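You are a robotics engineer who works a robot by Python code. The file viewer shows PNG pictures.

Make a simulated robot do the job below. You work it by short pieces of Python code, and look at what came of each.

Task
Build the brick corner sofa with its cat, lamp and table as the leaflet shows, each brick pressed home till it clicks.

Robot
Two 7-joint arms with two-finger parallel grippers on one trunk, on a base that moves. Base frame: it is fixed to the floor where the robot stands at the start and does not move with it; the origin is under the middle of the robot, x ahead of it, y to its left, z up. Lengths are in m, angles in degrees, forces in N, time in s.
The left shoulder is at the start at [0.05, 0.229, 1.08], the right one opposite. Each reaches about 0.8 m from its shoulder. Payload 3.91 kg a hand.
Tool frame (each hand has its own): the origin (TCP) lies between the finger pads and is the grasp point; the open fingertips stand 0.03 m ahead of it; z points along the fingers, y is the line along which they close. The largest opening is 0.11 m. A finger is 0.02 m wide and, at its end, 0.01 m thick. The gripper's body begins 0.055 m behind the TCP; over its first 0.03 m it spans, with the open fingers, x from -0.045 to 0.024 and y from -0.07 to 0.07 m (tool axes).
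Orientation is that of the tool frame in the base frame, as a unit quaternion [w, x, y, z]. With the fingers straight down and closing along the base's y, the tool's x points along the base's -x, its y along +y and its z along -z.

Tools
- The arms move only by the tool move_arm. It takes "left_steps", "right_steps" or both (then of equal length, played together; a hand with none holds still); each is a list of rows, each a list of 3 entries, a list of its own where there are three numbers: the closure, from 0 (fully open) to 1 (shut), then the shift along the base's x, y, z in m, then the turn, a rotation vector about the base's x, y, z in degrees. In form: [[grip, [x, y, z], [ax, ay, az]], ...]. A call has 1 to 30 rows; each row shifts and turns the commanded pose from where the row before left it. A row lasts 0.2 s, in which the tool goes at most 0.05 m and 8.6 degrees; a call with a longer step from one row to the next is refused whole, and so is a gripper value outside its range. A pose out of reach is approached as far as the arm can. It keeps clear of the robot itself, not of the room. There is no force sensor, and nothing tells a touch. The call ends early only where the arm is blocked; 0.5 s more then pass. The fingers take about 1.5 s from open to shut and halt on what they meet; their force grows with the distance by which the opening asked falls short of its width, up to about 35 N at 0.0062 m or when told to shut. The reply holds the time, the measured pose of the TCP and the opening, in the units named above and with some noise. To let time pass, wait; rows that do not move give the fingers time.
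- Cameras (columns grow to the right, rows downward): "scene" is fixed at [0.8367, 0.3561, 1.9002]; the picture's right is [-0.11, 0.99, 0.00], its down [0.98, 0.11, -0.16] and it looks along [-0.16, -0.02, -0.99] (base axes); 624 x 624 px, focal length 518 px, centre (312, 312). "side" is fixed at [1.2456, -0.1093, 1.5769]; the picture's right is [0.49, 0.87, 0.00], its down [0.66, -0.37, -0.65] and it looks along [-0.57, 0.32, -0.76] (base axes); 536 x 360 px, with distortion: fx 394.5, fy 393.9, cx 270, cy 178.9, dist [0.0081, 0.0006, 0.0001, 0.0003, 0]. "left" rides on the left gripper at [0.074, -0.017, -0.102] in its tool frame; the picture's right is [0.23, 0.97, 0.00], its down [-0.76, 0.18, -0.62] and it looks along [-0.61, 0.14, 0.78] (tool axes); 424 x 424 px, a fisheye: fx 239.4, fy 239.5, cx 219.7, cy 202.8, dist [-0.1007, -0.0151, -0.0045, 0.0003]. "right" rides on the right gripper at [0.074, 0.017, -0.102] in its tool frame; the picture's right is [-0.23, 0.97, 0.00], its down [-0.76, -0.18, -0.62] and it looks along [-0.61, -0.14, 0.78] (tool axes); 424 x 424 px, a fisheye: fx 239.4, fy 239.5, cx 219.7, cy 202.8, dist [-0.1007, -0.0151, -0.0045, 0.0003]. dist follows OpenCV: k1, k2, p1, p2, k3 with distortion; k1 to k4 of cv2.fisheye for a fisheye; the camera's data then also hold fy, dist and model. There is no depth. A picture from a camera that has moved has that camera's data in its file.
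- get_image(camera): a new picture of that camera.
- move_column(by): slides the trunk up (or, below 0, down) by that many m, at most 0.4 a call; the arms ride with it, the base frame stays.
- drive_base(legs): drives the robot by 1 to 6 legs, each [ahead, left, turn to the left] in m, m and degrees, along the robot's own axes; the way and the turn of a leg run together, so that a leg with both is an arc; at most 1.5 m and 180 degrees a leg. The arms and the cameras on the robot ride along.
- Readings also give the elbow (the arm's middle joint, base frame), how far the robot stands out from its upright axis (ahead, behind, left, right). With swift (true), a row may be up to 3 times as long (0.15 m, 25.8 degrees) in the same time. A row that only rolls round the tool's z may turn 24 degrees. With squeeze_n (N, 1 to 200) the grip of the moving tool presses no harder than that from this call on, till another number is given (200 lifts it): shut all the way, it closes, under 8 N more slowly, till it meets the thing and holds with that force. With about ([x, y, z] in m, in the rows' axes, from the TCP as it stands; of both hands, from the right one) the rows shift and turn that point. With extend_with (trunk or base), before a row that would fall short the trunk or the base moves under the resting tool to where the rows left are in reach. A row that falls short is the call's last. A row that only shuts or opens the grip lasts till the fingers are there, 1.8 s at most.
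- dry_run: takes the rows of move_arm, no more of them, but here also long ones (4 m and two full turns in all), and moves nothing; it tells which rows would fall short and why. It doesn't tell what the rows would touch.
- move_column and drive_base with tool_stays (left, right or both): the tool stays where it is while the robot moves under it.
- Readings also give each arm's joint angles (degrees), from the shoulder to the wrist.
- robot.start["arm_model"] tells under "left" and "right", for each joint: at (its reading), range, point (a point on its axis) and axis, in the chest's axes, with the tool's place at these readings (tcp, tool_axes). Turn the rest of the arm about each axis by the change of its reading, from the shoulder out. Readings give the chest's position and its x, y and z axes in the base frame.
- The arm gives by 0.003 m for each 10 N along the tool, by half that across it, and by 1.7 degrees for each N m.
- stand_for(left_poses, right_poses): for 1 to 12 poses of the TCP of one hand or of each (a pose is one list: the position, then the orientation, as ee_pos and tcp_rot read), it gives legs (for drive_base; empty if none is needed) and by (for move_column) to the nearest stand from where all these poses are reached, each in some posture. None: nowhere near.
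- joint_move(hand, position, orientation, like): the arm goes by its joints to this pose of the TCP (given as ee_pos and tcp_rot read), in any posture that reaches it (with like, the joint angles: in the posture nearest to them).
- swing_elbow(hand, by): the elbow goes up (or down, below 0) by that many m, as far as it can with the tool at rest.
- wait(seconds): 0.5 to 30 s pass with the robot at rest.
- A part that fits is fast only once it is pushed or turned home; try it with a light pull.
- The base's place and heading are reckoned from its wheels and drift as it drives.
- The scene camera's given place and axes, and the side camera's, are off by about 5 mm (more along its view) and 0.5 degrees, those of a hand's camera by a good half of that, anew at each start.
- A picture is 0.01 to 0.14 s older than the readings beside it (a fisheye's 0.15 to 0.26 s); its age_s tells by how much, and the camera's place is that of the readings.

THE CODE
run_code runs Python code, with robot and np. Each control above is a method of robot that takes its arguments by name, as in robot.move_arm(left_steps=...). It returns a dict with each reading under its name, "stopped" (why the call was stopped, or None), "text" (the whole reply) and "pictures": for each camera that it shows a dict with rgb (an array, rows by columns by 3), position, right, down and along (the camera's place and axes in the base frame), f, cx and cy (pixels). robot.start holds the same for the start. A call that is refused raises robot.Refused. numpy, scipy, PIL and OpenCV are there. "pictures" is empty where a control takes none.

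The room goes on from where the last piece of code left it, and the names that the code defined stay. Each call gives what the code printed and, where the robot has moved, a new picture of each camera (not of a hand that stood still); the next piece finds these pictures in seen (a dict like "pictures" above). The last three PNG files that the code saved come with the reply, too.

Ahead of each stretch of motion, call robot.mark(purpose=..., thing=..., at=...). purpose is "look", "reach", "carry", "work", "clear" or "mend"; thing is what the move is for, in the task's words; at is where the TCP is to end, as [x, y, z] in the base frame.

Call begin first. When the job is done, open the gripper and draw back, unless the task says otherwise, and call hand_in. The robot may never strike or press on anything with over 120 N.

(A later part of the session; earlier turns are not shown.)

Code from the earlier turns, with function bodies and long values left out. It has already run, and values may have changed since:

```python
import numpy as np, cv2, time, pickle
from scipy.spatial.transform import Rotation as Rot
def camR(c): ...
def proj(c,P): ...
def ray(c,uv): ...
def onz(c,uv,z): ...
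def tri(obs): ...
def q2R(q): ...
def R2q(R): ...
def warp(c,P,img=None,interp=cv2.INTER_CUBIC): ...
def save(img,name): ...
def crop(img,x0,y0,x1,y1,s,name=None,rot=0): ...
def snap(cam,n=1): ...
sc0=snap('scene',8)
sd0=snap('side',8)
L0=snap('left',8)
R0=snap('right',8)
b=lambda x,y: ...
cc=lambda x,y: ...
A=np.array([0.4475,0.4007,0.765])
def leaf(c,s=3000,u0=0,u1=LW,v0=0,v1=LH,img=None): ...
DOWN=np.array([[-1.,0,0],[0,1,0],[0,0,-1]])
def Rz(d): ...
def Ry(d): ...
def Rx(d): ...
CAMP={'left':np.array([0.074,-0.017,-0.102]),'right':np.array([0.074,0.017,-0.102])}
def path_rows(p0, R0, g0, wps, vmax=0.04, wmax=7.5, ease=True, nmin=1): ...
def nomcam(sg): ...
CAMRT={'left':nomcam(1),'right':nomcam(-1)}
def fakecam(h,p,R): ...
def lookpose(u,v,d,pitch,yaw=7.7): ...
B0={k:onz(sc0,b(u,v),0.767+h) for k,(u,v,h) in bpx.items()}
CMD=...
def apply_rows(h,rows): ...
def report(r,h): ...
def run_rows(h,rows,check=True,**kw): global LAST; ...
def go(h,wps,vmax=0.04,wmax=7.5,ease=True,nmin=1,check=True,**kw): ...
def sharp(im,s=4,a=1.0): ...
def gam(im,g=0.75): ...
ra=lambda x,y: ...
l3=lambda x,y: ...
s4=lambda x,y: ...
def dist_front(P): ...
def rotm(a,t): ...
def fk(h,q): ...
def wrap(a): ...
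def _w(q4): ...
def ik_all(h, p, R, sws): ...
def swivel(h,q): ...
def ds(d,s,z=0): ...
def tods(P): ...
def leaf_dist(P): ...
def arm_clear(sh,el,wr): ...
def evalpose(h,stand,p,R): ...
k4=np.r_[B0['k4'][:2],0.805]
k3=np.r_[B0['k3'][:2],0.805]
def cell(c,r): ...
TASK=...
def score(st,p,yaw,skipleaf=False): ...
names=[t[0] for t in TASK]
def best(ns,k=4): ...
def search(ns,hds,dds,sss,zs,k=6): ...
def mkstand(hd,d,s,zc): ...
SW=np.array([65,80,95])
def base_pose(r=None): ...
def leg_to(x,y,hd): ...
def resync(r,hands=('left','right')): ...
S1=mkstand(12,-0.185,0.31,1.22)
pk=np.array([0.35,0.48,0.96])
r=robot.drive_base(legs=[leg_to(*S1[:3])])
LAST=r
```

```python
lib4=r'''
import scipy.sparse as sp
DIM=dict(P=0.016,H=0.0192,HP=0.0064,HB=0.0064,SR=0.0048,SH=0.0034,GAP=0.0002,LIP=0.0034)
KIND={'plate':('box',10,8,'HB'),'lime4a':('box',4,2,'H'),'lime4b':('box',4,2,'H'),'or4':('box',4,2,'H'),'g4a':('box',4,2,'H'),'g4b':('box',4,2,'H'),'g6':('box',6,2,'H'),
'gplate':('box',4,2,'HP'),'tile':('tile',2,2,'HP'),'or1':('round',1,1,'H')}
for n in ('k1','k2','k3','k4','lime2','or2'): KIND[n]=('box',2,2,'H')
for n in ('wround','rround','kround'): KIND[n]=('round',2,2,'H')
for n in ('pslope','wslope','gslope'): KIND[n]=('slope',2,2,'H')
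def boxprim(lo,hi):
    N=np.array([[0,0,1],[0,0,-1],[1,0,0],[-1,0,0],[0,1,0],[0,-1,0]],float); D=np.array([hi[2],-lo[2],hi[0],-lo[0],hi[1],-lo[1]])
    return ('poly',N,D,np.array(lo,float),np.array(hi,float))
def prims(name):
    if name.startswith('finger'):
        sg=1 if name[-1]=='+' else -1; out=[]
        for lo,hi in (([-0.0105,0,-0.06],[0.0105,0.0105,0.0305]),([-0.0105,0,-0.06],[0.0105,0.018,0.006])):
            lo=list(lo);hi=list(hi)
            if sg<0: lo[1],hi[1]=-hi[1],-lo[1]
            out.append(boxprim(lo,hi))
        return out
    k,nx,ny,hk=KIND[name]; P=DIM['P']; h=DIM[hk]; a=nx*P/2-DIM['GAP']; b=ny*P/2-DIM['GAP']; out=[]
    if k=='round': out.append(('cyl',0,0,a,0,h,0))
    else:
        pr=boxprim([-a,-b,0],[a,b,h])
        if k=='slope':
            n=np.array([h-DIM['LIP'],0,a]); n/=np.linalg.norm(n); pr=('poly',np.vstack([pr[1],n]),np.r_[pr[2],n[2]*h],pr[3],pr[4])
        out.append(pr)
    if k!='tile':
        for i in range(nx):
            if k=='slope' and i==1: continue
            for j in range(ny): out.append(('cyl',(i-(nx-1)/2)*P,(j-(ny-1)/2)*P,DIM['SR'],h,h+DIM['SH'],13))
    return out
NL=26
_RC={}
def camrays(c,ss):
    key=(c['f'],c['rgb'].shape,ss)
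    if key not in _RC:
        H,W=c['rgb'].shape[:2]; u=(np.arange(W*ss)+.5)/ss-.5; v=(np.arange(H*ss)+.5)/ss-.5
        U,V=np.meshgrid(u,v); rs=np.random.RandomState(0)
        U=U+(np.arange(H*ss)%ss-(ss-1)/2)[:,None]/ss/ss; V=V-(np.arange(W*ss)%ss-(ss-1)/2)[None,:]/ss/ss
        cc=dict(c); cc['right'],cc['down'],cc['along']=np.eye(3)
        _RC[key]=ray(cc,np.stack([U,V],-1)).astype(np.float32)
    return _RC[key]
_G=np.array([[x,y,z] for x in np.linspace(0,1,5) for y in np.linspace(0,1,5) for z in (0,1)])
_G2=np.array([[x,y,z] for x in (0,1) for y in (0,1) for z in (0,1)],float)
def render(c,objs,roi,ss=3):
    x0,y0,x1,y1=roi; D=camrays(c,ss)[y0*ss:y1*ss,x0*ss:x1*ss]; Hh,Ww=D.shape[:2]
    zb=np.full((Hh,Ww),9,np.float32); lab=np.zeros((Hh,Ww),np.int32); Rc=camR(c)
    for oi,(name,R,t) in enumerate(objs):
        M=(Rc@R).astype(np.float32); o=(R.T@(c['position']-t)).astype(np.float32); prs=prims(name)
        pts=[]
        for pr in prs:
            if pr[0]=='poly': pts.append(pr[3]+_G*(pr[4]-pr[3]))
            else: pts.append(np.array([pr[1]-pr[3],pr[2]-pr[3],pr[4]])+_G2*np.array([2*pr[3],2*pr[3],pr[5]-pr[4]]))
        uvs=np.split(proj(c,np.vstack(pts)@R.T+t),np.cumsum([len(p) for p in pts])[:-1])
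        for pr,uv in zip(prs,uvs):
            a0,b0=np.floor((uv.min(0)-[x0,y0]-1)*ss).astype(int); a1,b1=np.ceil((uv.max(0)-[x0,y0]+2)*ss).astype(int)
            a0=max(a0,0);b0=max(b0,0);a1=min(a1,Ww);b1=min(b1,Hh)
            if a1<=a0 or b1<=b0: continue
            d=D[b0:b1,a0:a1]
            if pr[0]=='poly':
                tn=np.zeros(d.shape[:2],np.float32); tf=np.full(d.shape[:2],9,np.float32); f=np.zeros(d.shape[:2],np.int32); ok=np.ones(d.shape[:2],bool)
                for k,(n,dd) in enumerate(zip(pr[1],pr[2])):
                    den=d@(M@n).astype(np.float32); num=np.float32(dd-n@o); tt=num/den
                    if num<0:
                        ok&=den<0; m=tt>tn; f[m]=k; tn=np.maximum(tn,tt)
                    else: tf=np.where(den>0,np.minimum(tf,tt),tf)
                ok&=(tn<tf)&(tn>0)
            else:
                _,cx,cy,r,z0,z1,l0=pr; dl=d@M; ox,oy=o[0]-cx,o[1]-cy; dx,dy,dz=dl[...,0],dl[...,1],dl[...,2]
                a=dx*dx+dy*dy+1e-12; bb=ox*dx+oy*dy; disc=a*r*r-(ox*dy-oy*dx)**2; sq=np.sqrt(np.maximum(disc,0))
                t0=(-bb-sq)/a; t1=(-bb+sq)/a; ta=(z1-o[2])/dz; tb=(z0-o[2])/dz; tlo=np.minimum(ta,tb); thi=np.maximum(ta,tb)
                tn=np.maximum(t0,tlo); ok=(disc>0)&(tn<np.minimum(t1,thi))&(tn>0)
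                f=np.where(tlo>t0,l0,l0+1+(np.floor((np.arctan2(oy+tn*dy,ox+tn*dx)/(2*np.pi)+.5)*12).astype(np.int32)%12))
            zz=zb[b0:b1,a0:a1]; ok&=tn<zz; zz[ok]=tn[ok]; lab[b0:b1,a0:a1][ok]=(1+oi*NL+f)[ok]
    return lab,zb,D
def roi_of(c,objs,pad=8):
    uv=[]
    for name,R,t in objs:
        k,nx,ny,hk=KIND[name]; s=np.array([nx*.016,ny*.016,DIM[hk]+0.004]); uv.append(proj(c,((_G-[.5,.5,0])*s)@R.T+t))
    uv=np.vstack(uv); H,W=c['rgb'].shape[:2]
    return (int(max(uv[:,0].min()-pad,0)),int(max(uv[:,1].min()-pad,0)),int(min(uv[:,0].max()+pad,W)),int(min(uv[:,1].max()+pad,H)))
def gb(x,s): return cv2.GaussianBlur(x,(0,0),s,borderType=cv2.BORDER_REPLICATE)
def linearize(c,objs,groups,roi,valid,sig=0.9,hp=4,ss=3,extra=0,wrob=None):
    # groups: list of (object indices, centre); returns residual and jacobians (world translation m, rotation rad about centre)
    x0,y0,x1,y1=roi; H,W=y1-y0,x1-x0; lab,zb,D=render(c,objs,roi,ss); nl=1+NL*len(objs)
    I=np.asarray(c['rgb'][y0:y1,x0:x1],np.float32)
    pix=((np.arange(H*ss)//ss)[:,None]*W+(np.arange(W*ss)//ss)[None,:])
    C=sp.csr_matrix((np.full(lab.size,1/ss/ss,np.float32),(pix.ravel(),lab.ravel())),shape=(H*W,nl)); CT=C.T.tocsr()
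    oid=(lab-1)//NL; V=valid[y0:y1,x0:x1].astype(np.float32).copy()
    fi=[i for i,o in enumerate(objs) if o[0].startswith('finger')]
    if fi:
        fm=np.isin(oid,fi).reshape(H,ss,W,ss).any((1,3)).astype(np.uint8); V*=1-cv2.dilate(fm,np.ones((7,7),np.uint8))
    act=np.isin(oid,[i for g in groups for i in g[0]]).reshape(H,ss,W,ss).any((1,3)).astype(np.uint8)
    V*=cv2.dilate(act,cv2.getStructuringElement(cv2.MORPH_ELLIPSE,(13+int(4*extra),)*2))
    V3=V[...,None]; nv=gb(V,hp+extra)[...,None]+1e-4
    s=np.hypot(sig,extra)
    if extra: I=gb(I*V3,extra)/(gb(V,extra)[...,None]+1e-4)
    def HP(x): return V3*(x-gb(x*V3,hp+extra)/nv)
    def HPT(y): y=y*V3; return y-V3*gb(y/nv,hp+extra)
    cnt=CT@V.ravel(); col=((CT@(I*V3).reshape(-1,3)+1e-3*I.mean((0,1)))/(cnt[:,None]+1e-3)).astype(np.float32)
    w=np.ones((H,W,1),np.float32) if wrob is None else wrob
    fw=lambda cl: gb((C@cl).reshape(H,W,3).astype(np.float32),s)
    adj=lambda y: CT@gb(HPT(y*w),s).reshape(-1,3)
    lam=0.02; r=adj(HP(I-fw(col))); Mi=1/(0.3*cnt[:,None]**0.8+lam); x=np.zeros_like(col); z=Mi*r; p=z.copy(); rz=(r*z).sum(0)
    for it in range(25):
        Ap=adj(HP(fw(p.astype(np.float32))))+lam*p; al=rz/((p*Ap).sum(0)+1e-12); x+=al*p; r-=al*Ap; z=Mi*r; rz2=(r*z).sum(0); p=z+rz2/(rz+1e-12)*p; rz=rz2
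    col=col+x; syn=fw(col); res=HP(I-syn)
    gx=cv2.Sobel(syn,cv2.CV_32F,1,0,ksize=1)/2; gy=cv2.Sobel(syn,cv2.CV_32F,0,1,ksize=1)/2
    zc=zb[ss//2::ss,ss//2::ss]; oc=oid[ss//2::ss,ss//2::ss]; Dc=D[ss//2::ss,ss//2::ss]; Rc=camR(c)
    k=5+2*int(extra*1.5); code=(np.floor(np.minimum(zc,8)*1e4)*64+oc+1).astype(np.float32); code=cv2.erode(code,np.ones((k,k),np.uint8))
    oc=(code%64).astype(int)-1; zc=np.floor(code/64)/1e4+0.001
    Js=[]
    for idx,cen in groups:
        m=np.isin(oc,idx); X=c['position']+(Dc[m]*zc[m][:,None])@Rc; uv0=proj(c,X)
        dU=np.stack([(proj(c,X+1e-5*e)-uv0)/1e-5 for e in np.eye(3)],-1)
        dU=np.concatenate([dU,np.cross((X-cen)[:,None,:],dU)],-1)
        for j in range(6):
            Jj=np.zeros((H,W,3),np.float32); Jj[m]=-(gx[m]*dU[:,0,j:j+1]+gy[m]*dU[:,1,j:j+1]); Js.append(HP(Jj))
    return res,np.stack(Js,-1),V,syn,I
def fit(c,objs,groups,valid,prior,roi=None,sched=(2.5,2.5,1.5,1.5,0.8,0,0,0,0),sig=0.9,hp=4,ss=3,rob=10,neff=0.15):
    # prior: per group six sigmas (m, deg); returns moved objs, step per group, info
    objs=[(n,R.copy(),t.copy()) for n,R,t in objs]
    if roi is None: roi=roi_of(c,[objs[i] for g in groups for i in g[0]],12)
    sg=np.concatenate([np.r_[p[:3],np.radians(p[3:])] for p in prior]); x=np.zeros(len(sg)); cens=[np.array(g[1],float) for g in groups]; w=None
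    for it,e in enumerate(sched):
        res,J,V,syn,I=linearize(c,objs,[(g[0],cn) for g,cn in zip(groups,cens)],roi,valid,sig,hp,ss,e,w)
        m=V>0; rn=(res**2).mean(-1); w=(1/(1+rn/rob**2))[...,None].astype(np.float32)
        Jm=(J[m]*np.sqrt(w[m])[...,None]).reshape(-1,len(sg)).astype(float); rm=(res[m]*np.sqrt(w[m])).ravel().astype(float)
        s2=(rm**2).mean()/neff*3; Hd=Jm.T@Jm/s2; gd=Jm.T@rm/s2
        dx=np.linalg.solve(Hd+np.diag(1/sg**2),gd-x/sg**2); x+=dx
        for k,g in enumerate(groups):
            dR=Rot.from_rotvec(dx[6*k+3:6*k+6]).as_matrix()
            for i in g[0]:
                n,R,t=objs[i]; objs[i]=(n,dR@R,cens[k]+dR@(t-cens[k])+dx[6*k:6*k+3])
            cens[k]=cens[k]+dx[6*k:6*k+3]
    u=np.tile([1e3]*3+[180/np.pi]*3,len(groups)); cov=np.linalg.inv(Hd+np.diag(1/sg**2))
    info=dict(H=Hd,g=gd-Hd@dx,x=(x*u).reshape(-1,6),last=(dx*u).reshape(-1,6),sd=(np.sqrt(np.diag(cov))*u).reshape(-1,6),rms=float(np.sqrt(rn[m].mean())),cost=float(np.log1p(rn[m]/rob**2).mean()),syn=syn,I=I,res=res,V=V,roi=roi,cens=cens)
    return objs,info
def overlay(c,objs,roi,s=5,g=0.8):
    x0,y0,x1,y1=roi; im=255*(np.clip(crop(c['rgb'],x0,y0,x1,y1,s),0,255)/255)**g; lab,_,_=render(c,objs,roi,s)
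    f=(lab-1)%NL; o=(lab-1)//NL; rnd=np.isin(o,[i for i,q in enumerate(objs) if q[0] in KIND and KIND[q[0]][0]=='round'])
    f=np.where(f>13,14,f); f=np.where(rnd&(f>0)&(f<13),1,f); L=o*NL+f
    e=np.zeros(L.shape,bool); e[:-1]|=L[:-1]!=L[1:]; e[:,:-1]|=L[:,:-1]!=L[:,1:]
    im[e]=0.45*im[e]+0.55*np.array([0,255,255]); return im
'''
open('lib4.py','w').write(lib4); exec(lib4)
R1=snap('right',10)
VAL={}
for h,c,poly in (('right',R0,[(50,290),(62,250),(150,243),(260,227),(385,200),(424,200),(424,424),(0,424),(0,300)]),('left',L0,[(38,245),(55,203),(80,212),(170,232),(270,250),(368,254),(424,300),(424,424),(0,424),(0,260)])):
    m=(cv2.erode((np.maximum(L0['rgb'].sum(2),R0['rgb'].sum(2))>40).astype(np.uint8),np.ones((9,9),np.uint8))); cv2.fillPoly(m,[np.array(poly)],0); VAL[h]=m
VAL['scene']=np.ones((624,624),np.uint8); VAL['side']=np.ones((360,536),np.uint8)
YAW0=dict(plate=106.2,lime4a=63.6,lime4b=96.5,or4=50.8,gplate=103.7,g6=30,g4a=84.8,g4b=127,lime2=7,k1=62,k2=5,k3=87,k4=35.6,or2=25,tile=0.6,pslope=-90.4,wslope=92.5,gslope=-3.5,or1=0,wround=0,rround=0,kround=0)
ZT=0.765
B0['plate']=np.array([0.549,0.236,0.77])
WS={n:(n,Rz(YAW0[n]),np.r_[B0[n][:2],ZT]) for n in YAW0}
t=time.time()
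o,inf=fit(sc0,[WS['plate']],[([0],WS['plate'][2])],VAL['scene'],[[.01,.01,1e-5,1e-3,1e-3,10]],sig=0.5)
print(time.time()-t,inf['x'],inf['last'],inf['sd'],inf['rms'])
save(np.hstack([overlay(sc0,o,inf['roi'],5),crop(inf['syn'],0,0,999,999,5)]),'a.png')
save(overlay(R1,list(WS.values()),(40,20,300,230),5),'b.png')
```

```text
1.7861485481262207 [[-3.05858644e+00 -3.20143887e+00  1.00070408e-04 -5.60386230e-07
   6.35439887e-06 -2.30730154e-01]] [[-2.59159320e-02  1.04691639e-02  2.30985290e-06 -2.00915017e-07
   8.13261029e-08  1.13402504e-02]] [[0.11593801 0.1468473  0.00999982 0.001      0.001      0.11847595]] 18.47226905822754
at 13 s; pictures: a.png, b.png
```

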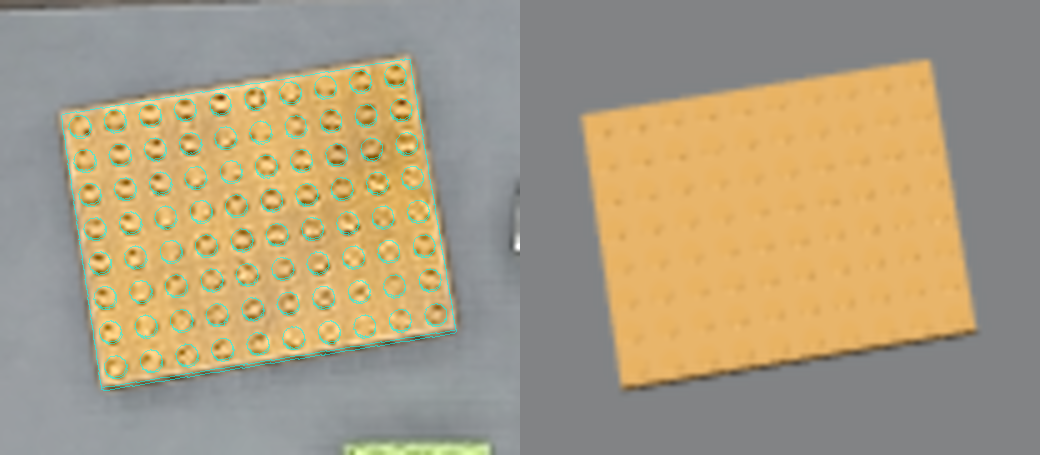

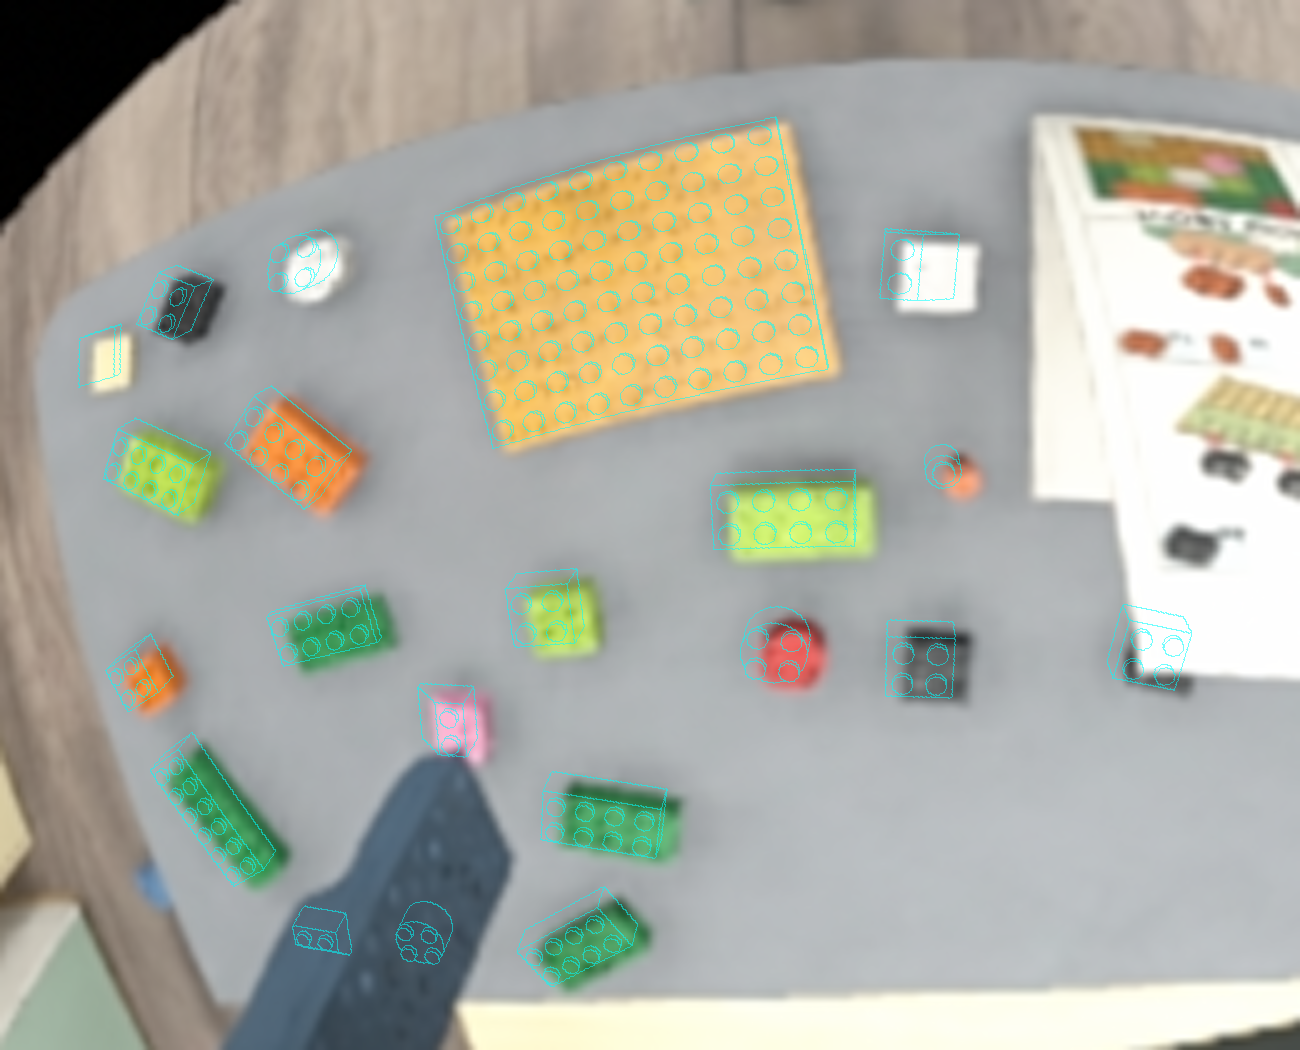

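```python
lib5=r'''
SIG={'scene':0.5,'side':0.7,'right':1.05,'left':0.9}
def moved(c,dt,dr,cen):
    c=dict(c); dR=Rot.from_rotvec(dr).as_matrix(); M=camR(c)@dR.T
    c['right'],c['down'],c['along']=M; c['position']=cen+dR@(c['position']-cen)+dt; return c
def toolpose(c,h):
    R=camR(c).T@CAMRT[h]; return c['position']-R@CAMP[h],R
def fingers(c,h,op):
    p,R=toolpose(c,h); return [('finger+',R,p+R[:,1]*op/2),('finger-',R,p-R[:,1]*op/2)]
def skew(v): return np.array([[0,-v[2],v[1]],[v[2],0,-v[0]],[-v[1],v[0],0]])
def lin1(c,objs,idx,cen,valid,sig,extra=0,rob=12,neff=0.15):
    roi=roi_of(c,[objs[i] for i in idx],10+int(2*extra))
    if roi[2]-roi[0]<8 or roi[3]-roi[1]<8: return None
    res,J,V,syn,I=linearize(c,objs,[(idx,cen)],roi,valid,sig,4,3,extra)
    m=V>0
    if m.sum()<50: return None
    w=np.sqrt(1/(1+(res**2).mean(-1)/rob**2))[m]
    Jm=(J[m]*w[:,None,None]).reshape(-1,6).astype(float); rm=(res[m]*w[:,None]).ravel().astype(float); s2=(rm**2).mean()/neff*3
    return Jm.T@Jm/s2,Jm.T@rm/s2
def bundle(views,WS,sched,fixed=()):
    # views: list of dict(c,kind,names,fing,prior)
    ns=list(WS); nb=len(ns); N=3*nb+6*len(views); xs=np.zeros(N)
    pr=np.r_[np.concatenate([[1e-6]*3 if n in fixed else [0.02,0.02,0.3] for n in ns]),np.concatenate([np.r_[v['prior'][:3],np.radians(v['prior'][3:])] for v in views])]
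    for e in sched:
        Hh=np.diag(1/pr**2); g=-xs/pr**2
        for vi,v in enumerate(views):
            c=v['c']; fg=fingers(c,v['kind'],v['op']) if v['kind'] in CAMRT else []
            for n in v['names']:
                cen=WS[n][2]; r=lin1(c,[WS[n]]+fg,[0],cen,VAL[v['kind']],SIG[v['kind']],e)
                if r is None: continue
                M=np.zeros((6,N)); b_=3*ns.index(n); M[0,b_]=M[1,b_+1]=M[5,b_+2]=1; k=3*nb+6*vi
                M[:3,k:k+3]=-np.eye(3); M[:3,k+3:k+6]=skew(cen-c['position']); M[3:,k+3:k+6]=-np.eye(3)
                Hh+=M.T@r[0]@M; g+=M.T@r[1]
        dx=np.linalg.solve(Hh,g); xs+=dx
        for i,n in enumerate(ns): WS[n]=(n,Rz(np.degrees(dx[3*i+2]))@WS[n][1],WS[n][2]+[dx[3*i],dx[3*i+1],0])
        for vi,v in enumerate(views): k=3*nb+6*vi; v['c']=moved(v['c'],dx[k:k+3],dx[k+3:k+6],v['c']['position'])
        print(e,np.round(np.abs(dx[:3*nb].reshape(-1,3)).max(0)*[1e3,1e3,57],2),end='; ')
    sd=np.sqrt(np.diag(np.linalg.inv(Hh))); u=[1e3]*3+[57.3]*3
    print()
    for vi,v in enumerate(views): k=3*nb+6*vi; print(v['kind'],np.round(xs[k:k+6]*u,2),'sd',np.round(sd[k:k+6]*u,2))
def yawof(R): return np.degrees(np.arctan2(R[1,0],R[0,0]))
'''
open('lib5.py','w').write(lib5); exec(lib5)
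alln=list(WS)
views=[dict(c=sc0,kind='scene',names=alln,prior=[.005,.005,.008,.5,.5,.5]),dict(c=sd0,kind='side',names=alln,prior=[.005,.005,.008,.5,.5,.5]),
dict(c=R1,kind='right',op=.11,names=[n for n in alln if n not in('k3','k4','gslope','kround')],prior=[.01,.01,.003,.3,.3,1]),
dict(c=R0,kind='right',op=.11,names=['plate','tile','k1','lime4a','lime4b','rround','or1','k2'],prior=[.003,.003,.003,.3,.3,.3]),
dict(c=L0,kind='left',op=.11,names=['plate','tile','k1','wround','lime4a','lime4b','rround','or1','k2','lime2','wslope'],prior=[.003,.003,.003,.3,.3,.3])]
t=time.time(); bundle(views,WS,(2.5,2.5,2,1.5,1,0.7,0,0,0)); print(time.time()-t)
for n in WS: print(n,np.round(WS[n][2][:2],4),round(yawof(WS[n][1]),1),end=' | ')
save(overlay(views[1]['c'],list(WS.values()),(135,120,410,330),5),'a.png')
```

```text
2.5 [4.59 5.43 4.48]; 2.5 [2.34 3.94 3.55]; 2 [nan nan nan]; Traceback (most recent call last):
  File "code18", line 50, in <module>
    t=time.time(); bundle(views,WS,(2.5,2.5,2,1.5,1,0.7,0,0,0)); print(time.time()-t)
                   ~~~~~~^^^^^^^^^^^^^^^^^^^^^^^^^^^^^^^^^^^^^^
numpy.linalg.LinAlgError: SVD did not converge
at 13 s; pictures: none, as the robot has not moved
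```

```python
lib5=lib5.replace("    return Jm.T@Jm/s2,Jm.T@rm/s2","    if not (np.isfinite(Jm).all() and np.isfinite(s2) and s2>0):\n        print('nan',objs[0][0],roi,np.isfinite(res).all(),np.isfinite(J).all(),np.isfinite(syn).all(),s2,end=' '); return None\n    return Jm.T@Jm/s2,Jm.T@rm/s2")
exec(lib5)
WS={n:(n,Rz(YAW0[n]),np.r_[B0[n][:2],ZT]) for n in YAW0}
for v,c in zip(views,(sc0,sd0,R1,R0,L0)): v['c']=c
t=time.time(); bundle(views,WS,(2.5,2.5,2,1.5,1,0.7,0,0,0)); print(time.time()-t)
for n in WS: print(n,np.round(WS[n][2][:2],4),round(yawof(WS[n][1]),1),end=' | ')
save(overlay(views[1]['c'],list(WS.values()),(135,120,410,330),5),'a.png')
```

```text
2.5 [4.59 5.43 4.48]; 2.5 [2.34 3.94 3.55]; nan or1 (397, 150, 424, 188) False False False nan 2 [1.63 2.   3.89]; 1.5 [0.98 1.13 2.98]; 1 [1.22 1.54 2.5 ]; 0.7 [1.6  1.55 1.97]; 0 [1.62 2.1  1.59]; 0 [0.9  1.15 1.4 ]; 0 [0.52 0.61 1.09]; 
scene [-2.77 -3.85 -2.57  0.39 -0.46 -0.24] sd [2.41 2.34 0.85 0.09 0.09 0.15]
side [-7.81 -0.46 -4.31  0.1  -0.1  -0.14] sd [1.89 2.47 0.76 0.04 0.04 0.15]
right [ 4.6  -0.62  3.89 -0.17  0.28 -0.48] sd [1.83 1.77 0.41 0.06 0.06 0.15]
right [ 2.79 -0.83  1.57 -0.01  0.19  0.04] sd [1.8  1.79 0.58 0.06 0.09 0.15]
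left [-2.37 -0.02  3.59 -0.39  0.32  0.1 ] sd [1.76 1.78 0.51 0.05 0.08 0.15]
24.92033362388611
plate [0.5526 0.2387] 105.9 | lime4a [ 0.6324 -0.0247] 63.8 | lime4b [0.6633 0.3224] 96.7 | or4 [0.6305 0.0684] 51.2 | gplate [0.7364 0.0791] 105.3 | g6 [ 0.8556 -0.0191] 33.8 | g4a [0.8404 0.2367] 84.5 | g4b [0.9279 0.2172] 127.9 | lime2 [0.7212 0.2106] 9.0 | k1 [ 0.5364 -0.0087] 63.8 | k2 [0.7338 0.3917] 2.0 | k3 [0.7134 0.5006] 85.5 | k4 [0.6905 0.6029] 40.4 | or2 [ 0.7598 -0.0567] 24.4 | tile [ 0.5577 -0.0729] -3.1 | pslope [0.7871 0.1487] -91.6 | wslope [0.5405 0.3703] 92.7 | gslope [0.9492 0.0423] -7.8 | or1 [0.6353 0.391 ] 3.5 | wround [0.5293 0.0782] 1.3 | rround [0.7336 0.3232] 2.7 | kround [0.9345 0.1197] -21.7 |
at 13 s; pictures: a.png
```

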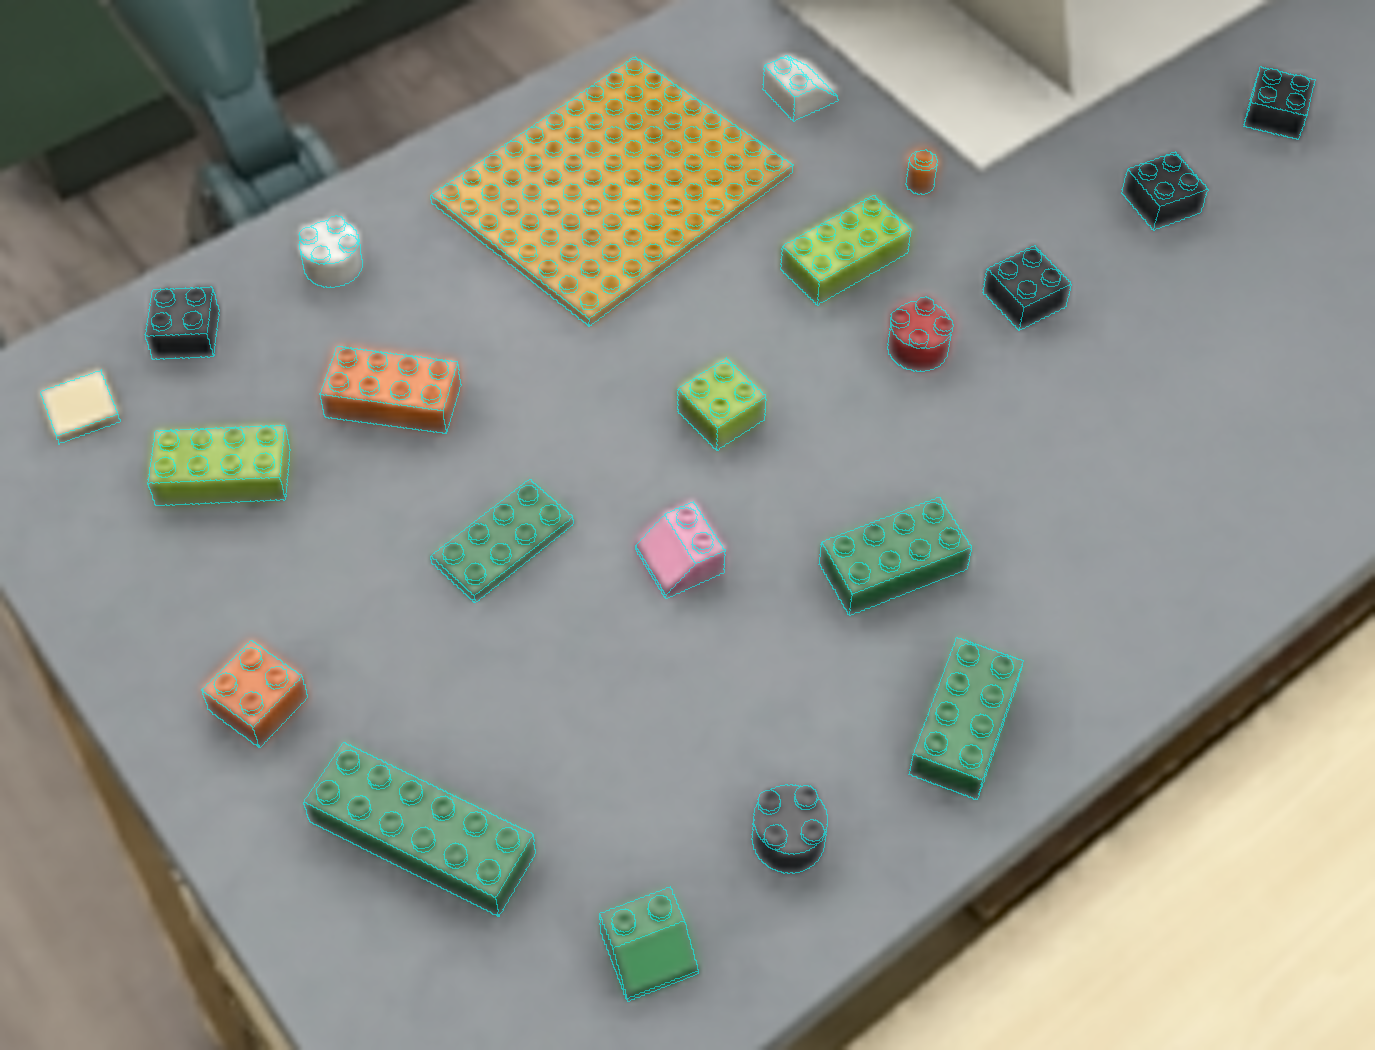

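```python
sc,sdc,r1c=views[0]['c'],views[1]['c'],views[2]['c']
ov=lambda x,y:(40+x/5-.4,20+y/5-.4)
Pa,e=tri([(sc,b(1036,104)),(sdc,cc(720,75)),(r1c,ov(1035,114))]); print(Pa,e)
Pb,e=tri([(sc,(363,263.5)),(sdc,(331,64)),(r1c,ov(1137,676))]); print(Pb,e)
Pc,e=tri([(sc,(605,258)),(sdc,(443,15))]); print(Pc,e)
for uv1,uv2 in [((388.5,303),(348,138)),((501,300),(406,105))]: print('support',tri([(sc,uv1),(sdc,uv2)]))
A_old=A.copy(); A=Pa.copy(); eu=(Pb-Pc); eu[2]=0; LW=np.linalg.norm(eu); eu/=LW; ev=Pb-Pa; ev-=eu*(eu@ev); LHt=np.linalg.norm(ev); ev/=LHt; en=np.cross(eu,ev); print(LW,LHt,eu,ev)
lib6=r'''
def leaf_dist(P):
    X=P-A; u=X@eu+LW; v=X@ev; n=X@en
    return np.sqrt(n**2+(u-np.clip(u,0,LW))**2+(v-np.clip(v,0,LHt+0.003))**2)
def hand_pts(h,op):
    sg=1 if h=='right' else -1; P=[]
    for s in (-1,1):
        for z in np.arange(-0.05,0.031,0.016): P.append([0,s*(op/2+0.006),z,0.013])
    for y in np.linspace(-0.04,0.04,5):
        for z in (-0.07,-0.09,-0.108):
            for x in (-0.012,0.012): P.append([x,y,z,0.02])
    for s in (-1,1): P.append([0,s*(op/2+0.008),-0.062,0.014])
    for z in (-0.068,-0.09): P.append([-0.028,0,z,0.022])
    P+= [[0,0,-0.135,0.042],[0,0,-0.16,0.042],[0,0,-0.19,0.055],[0.083,sg*0.019,-0.113,0.025],[0.058,sg*0.013,-0.128,0.014]]
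    return np.array(P)
def poses_of(h,rows,start=None):
    p,R,g=start or CMD[h]; out=[]
    for g,d,w in rows:
        p=p+np.array(d); R=Rot.from_rotvec(w,degrees=True).as_matrix()@R; out.append((p,R,g))
    return out
def chest(r=None):
    r=r or LAST; return np.array(r['chest position']),np.array(r['chest axes']).T
def clearance(h,rows,sws=None,start=None,verbose=False):
    c,Rb=chest(); sw=swivel(h,LAST[h+'_joint angles']); sws=[sw-15,sw,sw+15] if sws is None else sws; hc=[];ac=[];qs=[]
    for p,R,g in poses_of(h,rows,start):
        P=hand_pts(h,0.11*(1-g)); hc.append((leaf_dist(P[:,:3]@R.T+p)-P[:,3]).min())
        r=ik_all(h,Rb.T@(p-c),Rb.T@R,sws)
        if r is None: ac.append([-9]*len(sws)); qs.append(np.zeros(7)); continue
        ac.append(arm_clear(Rb@[0.05,0.229*(1 if h=='left' else -1),0]+c,r[2]@Rb.T+c,Rb@r[3]+c)); qs.append(r[0][len(sws)//2])
    if verbose: print('swivel',round(sw),'hand',np.round(np.array(hc)*1000).astype(int),'arm',np.round(np.min(ac,0)*1000).astype(int),'q end',np.round(qs[-1]).astype(int))
    return min(hc),np.min(ac,0)
def TR(psi): return Rz(psi)@DOWN
def gof(op): return 1-op/0.11
'''
open('lib6.py','w').write(lib6); exec(lib6)
tb=WS['lime4b'][2]+[-0.001,0.002,0]; psi=yawof(WS['lime4b'][1])-180+0.5
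wps=[(np.array([0.615,0.25,1.03]),TR(-35),gof(.08)),(np.array([0.655,0.275,0.895]),TR(-75),gof(.06)),(np.r_[tb[:2],0.838],TR(psi),gof(.056))]
rows=path_rows(*CMD['right'],wps); print(len(rows)); clearance('right',rows,verbose=True); print(robot.dry_run(right_steps=rows)['text'])
```

```text
[0.45260405 0.40258174 0.764858  ] [array([0.8, 1.1]), array([-1. , -0.3]), array([ 0., -0.])]
[0.60378214 0.41856211 1.03670254] [array([-0.7, -1.7]), array([0.9, 0.6]), array([0.2, 0.7])]
[0.54877446 0.83629074 1.02902941] [array([0.1, 0.1]), array([-0.1, -0. ])]
support (array([0.61898877, 0.50549406, 0.76943151]), [array([-0.1, -0.1]), array([0.1, 0. ])])
support (array([0.58706901, 0.75374995, 0.77135481]), [array([0.6, 0.8]), array([-0.7, -0.1])])
0.4213348546353275 0.31143937090615137 [ 0.13055574 -0.99144097  0.        ] [0.48378521 0.0637062  0.87286504]
17
swivel 84 hand [113  95  77  66  66  77  96 116 120  94  71  55  49  56  60  68  59] arm [72 72 72] q end [  65   31  -87   80 -110   77  -27]
every row is in reach
at 13 s; pictures: scene, side
```

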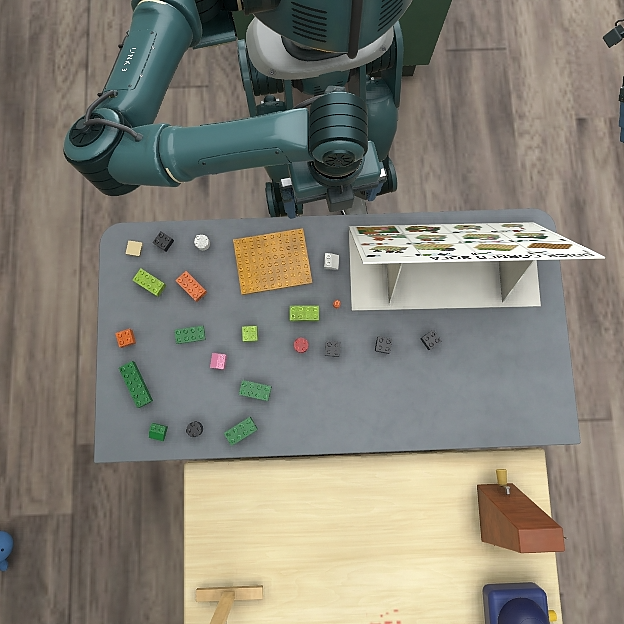

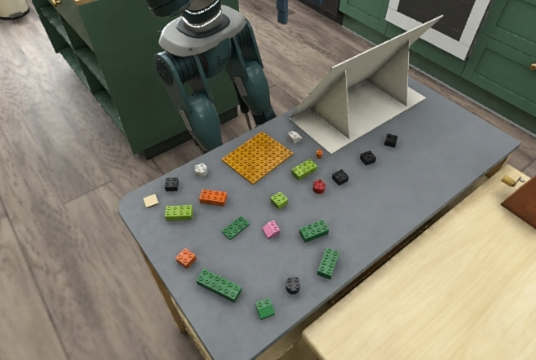

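```python
pc,Rc_=toolpose(R1,'right'); print(pc,LAST['right_ee_pos'],Rot.from_matrix(Rc_@DOWN.T).as_rotvec(degrees=True))
CMD['right']=[(pc+np.array(LAST['right_ee_pos']))/2,Rc_,0.0]
robot.mark(purpose='reach',thing='lime 2x4 brick',at=[float(tb[0]),float(tb[1]),0.802])
r=go('right',wps)
H1=snap('right',8); pc,Rc_=toolpose(H1,'right'); print(np.round((pc-CMD['right'][0])*1000,2),Rot.from_matrix(Rc_@CMD['right'][1].T).as_rotvec(degrees=True),r['chest position'],r['right_elbow'],swivel('right',r['right_joint angles']))
save(overlay(H1,list(WS.values())+fingers(H1,'right',r['right_opening']),(60,0,380,260),4),'a.png')
```

```text
[0.55329744 0.35778708 1.18542048] [0.553, 0.3555, 1.1846] [ 0.09088106 -0.02030309 19.76251671]
t 16.8 right pos [0.6618 0.3258 0.8368] err mm [-0.5  1.4 -1.2] rot err [ 0.08  0.09 -0.19] open 0.0561 J [71.5, 31.2, -97.8, 80.1, -103.2, 70.4, -25.1] stopped None
[-0.29  1.82 -0.69] [ 0.15854881  0.11842088 -0.25408134] [0.139, 0.3101, 1.2217] [0.5575, 0.0637, 1.1322] 93.34498426433929
at 17 s; pictures: scene, right, side, a.png
```

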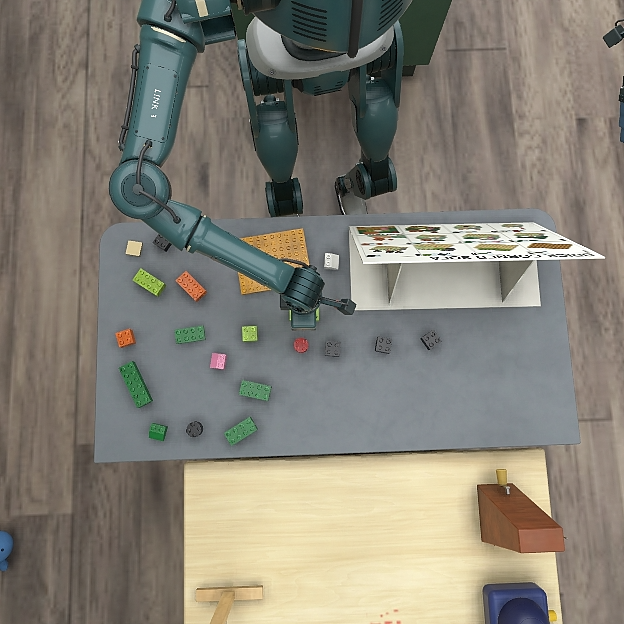

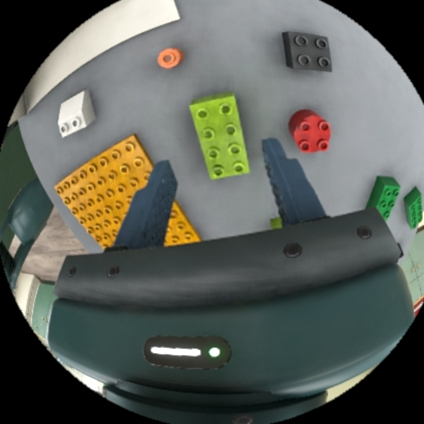

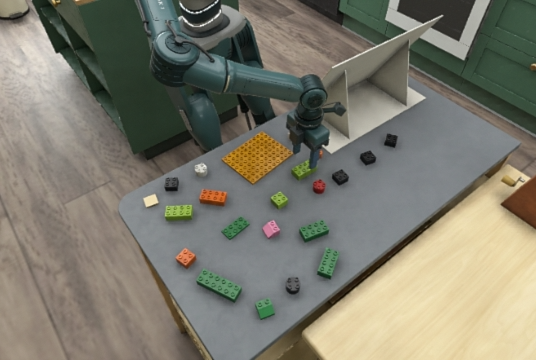

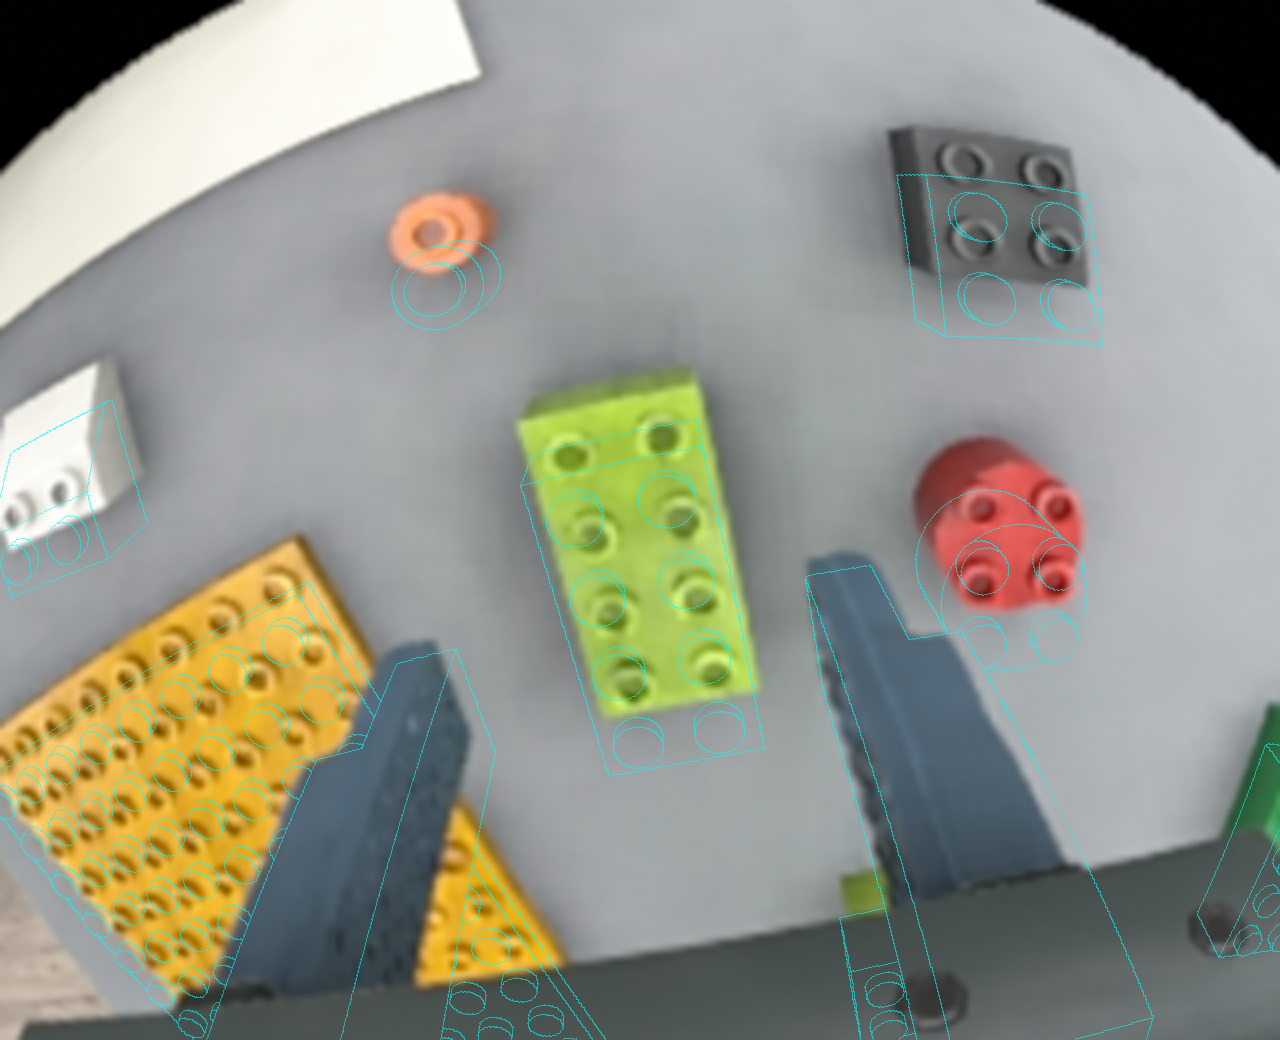

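```python
lib4=lib4.replace("NL=26","NL=39").replace("LIP=0.0034)","LIP=0.0034,SI=0.003,SD=0.0034)")
lib4=lib4.replace("""%12))
            zz=""","""%12))
                if l0==13:
                    ri=DIM['SI']; hole=(tlo>t0)&((ox+tn*dx)**2+(oy+tn*dy)**2<ri*ri)
                    ti=(-bb+np.sqrt(np.maximum(a*ri*ri-(ox*dy-oy*dx)**2,0)))/a; tfl=(z1-DIM['SD']-o[2])/dz
                    f=np.where(hole,np.where(tfl<ti,26,27+(np.floor((np.arctan2(oy+ti*dy,ox+ti*dx)/(2*np.pi)+.5)*12).astype(np.int32)%12)),f)
            zz=""")
i0=lib4.index("def linearize"); i1=lib4.index("def fit(")
newlin=r'''
def linearize(c,objs,groups,roi,valid,sig=0.9,hp=4,ss=3,extra=0,wrob=None,rob=12):
    x0,y0,x1,y1=roi; H,W=y1-y0,x1-x0; lab,zb,D=render(c,objs,roi,ss); nl=1+NL*len(objs)
    I=np.asarray(c['rgb'][y0:y1,x0:x1],np.float32)
    pix=((np.arange(H*ss)//ss)[:,None]*W+(np.arange(W*ss)//ss)[None,:])
    C=sp.csc_matrix((np.full(lab.size,1/ss/ss,np.float32),(pix.ravel(),lab.ravel())),shape=(H*W,nl))
    oid=(lab-1)//NL; V=valid[y0:y1,x0:x1].astype(np.float32).copy()
    fi=[i for i,o in enumerate(objs) if o[0].startswith('finger')]
    if fi:
        fm=np.isin(oid,fi).reshape(H,ss,W,ss).any((1,3)).astype(np.uint8); V*=1-cv2.dilate(fm,np.ones((FD,FD),np.uint8))
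    act=np.isin(oid,[i for g in groups for i in g[0]]).reshape(H,ss,W,ss).any((1,3)).astype(np.uint8)
    V*=cv2.dilate(act,cv2.getStructuringElement(cv2.MORPH_ELLIPSE,(13+int(4*extra),)*2))
    V3=V[...,None]; hs=hp+extra; nv=gb(V,hs)+1e-4; s=np.hypot(sig,extra)
    if extra: I=gb(I*V3,extra)/(gb(V,extra)[...,None]+1e-4)
    def HP(x): return V3*(x-gb(x*V3,hs)/nv[...,None])
    ri=[];ci=[];vv=[];used=[]; pad=int(2.5*hs+2*s); idx2=np.arange(H*W).reshape(H,W); Vf=V.ravel()
    for l in np.nonzero(np.diff(C.indptr))[0]:
        ii=C.indices[C.indptr[l]:C.indptr[l+1]]; dd=C.data[C.indptr[l]:C.indptr[l+1]]; yy,xx=np.divmod(ii,W)
        a0,a1,b0,b1=max(xx.min()-pad,0),min(xx.max()+pad+1,W),max(yy.min()-pad,0),min(yy.max()+pad+1,H)
        m=np.zeros((b1-b0,a1-a0),np.float32); m[yy-b0,xx-a0]=dd; m=gb(m,s); Vs=V[b0:b1,a0:a1]; m=Vs*(m-gb(m*Vs,hs)/nv[b0:b1,a0:a1]); k=np.abs(m)>3e-4
        ri.append(idx2[b0:b1,a0:a1][k]); vv.append(m[k]); ci.append(np.full(k.sum(),len(used))); used.append(l)
    B=sp.csr_matrix((np.concatenate(vv).astype(float),(np.concatenate(ri),np.concatenate(ci))),shape=(H*W,len(used))); Cu=C[:,used]
    If=(I*V3).reshape(-1,3); mean=If.sum(0)/max(V.sum(),1); cnt=Cu.T@Vf; col0=(Cu.T@If+1e-3*mean)/(cnt[:,None]+1e-3)
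    y=HP(I).reshape(-1,3)-B@col0; w=np.ones(H*W); lam=LAM*np.eye(len(used))
    for it in range(2):
        Bw=sp.diags(w)@B; Ni=np.linalg.inv((B.T@Bw).toarray()+lam); dc=Ni@(Bw.T@y); res=y-B@dc
        if it==0: w=1/(1+(res**2).mean(1)/rob**2)
    syn=gb((Cu@(col0+dc)).reshape(H,W,3).astype(np.float32),s); res=res.reshape(H,W,3)
    gx=cv2.Sobel(syn,cv2.CV_32F,1,0,ksize=1)/2; gy=cv2.Sobel(syn,cv2.CV_32F,0,1,ksize=1)/2
    zc=zb[ss//2::ss,ss//2::ss]; oc=oid[ss//2::ss,ss//2::ss]; Dc=D[ss//2::ss,ss//2::ss]; Rc=camR(c)
    k=5+2*int(extra*1.5); code=(np.floor(np.minimum(zc,8)*1e4)*64+oc+1).astype(np.float32); code=cv2.erode(code,np.ones((k,k),np.uint8))
    oc=(code%64).astype(int)-1; zm=np.floor(code/64)/1e4; zc=np.minimum(zc,zm+0.0012)
    Js=[]
    for idx,cen in groups:
        m=np.isin(oc,idx); X=c['position']+(Dc[m]*zc[m][:,None])@Rc; uv0=proj(c,X)
        dU=np.stack([(proj(c,X+1e-5*e)-uv0)/1e-5 for e in np.eye(3)],-1)
        dU=np.concatenate([dU,np.cross((X-cen)[:,None,:],dU)],-1)
        for j in range(6):
            Jj=np.zeros((H,W,3),np.float32); Jj[m]=-(gx[m]*dU[:,0,j:j+1]+gy[m]*dU[:,1,j:j+1]); Jj=HP(Jj).reshape(-1,3)
            Js.append((Jj-B@(Ni@(Bw.T@Jj))).reshape(H,W,3))
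    return res,np.stack(Js,-1),V,syn,I
FD=7; LAM=0.004
'''
lib4=lib4[:i0]+newlin+lib4[i1:]
lib4=lib4.replace("f=np.where(f>13,14,f)","f=np.where(f>25,26,np.where(f>13,14,f))")
open('lib4.py','w').write(lib4); exec(lib4)
def campose_fit(c,kind,op,names,W=None,sched=(2,1,0,0,0),prior=(.01,.01,.01,2,2,2),verbose=True):
    W=W or WS; c0=c; x=np.zeros(6); pr=np.r_[prior[:3],np.radians(prior[3:])]; cen=c['position'].copy()
    for e in sched:
        Hh=np.zeros((6,6)); g=np.zeros(6); fg=fingers(c,kind,op)
        for n in names:
            r=lin1(c,[W[n]]+fg,[0],c['position'],VAL[kind],SIG[kind],e)
            if r: Hh+=r[0]; g-=r[1]
        dx=np.linalg.solve(Hh+np.diag(1/pr**2),g-x/pr**2); x+=dx; c=moved(c,dx[:3],dx[3:],c['position'])
    u=[1e3]*3+[57.3]*3
    if verbose: print('cam shift',np.round(x*u,2),'last',np.round(dx*u,2),'sd',np.round(np.sqrt(np.diag(np.linalg.inv(Hh+np.diag(1/pr**2))))*u,2))
    return c,Hh
t=time.time()
c=moved(H1,np.array([0,-0.011,0]),np.zeros(3),H1['position'])
h1c,Hh=campose_fit(c,'right',0.056,['plate','lime4b','or1','k2','rround','wslope'],sched=(3,2,1,0,0,0)); print(time.time()-t, h1c['position']-H1['position'])
save(overlay(h1c,list(WS.values()),(60,0,380,260),4),'a.png')
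```

```text
cam shift [-0.08  1.12  4.14 -0.28 -0.04 -0.08] last [ 0.03 -0.03 -0.01  0.01  0.01 -0.  ] sd [0.09 0.11 0.06 0.04 0.03 0.01]
6.239643812179565 [-8.42681688e-05 -9.87814750e-03  4.13965686e-03]
at 17 s; pictures: a.png
```

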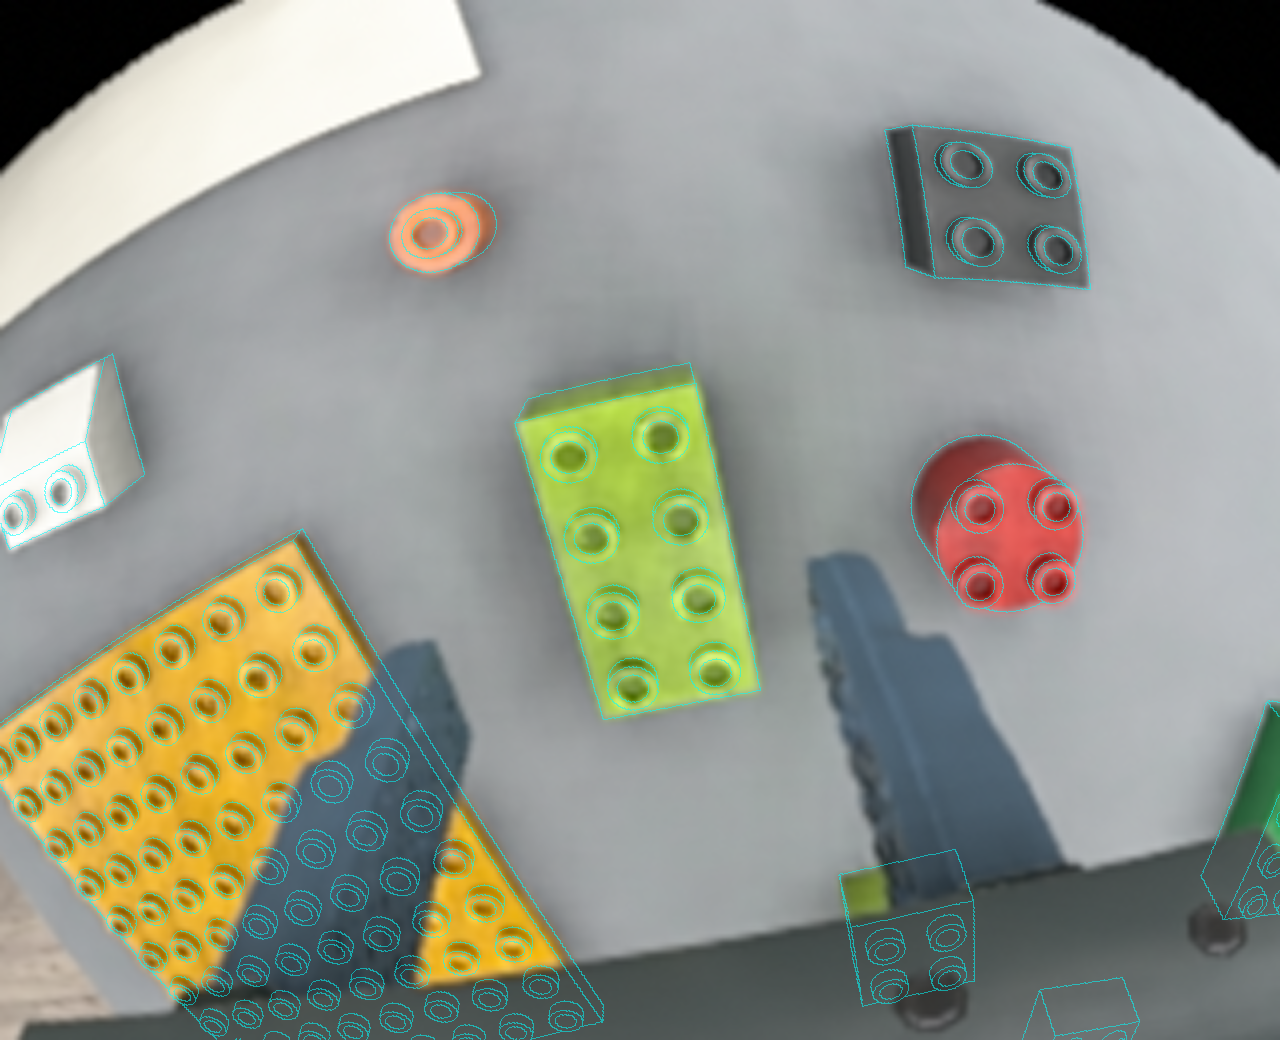

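```python
def zoom(img,cx,cy,r,s,g=0.7):
    return gam(crop(img,cx-r,cy-r,cx+r,cy+r,s),g)
def grid(im,x0,y0,s,step=5):
    im=np.ascontiguousarray(im.astype(np.uint8))
    for x in range(x0,x0+im.shape[1]//s):
        for y in range(y0,y0+im.shape[0]//s):
            if x%step==0 and y%step==0: cv2.circle(im,(int((x-x0+.5)*s),int((y-y0+.5)*s)),2 if (x%10==0 and y%10==0) else 1,(255,0,0),-1)
    for x in range(x0,x0+im.shape[1]//s):
        if x%10==0: cv2.putText(im,str(x),(int((x-x0+.5)*s)-12,12),0,0.4,(255,255,0),1)
    for y in range(y0,y0+im.shape[0]//s):
        if y%10==0: cv2.putText(im,str(y),(0,int((y-y0+.5)*s)+4),0,0.4,(255,255,0),1)
    return im
def zg(c,cx,cy,r=25,s=10,g=0.7): return grid(zoom(c['rgb'],cx,cy,r,s,g),cx-r,cy-r,s)
save(np.vstack([np.hstack([zg(R0,125,187),zg(R0,318,152)]),np.hstack([zg(H1,160,178),zg(H1,275,155)])]),'a.png')
sd1=snap('side',4); sc2=snap('scene',4)
def like(cal,c): 
    c=dict(c)
    for k in ('position','right','down','along'): c[k]=cal[k]
    return c
f1=fingers(H1,'right',0.056); f2=fingers(h1c,'right',0.056)
save(np.hstack([overlay(like(sdc,sd1),f1,(275,95,350,185),7),overlay(like(sdc,sd1),f2,(275,95,350,185),7)]),'b.png')
print(proj(sc,H1['position']),proj(sc,h1c['position']),proj(sc,toolpose(H1,'right')[0]-[0,0,-0.19]))
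save(zg(sc2,320,300,45,8),'c.png')
```

```text
[344.60099109 308.03296098] [339.4908463  307.05529686] [304.80870187 290.30925268]
at 17 s; pictures: a.png, b.png, c.png
```

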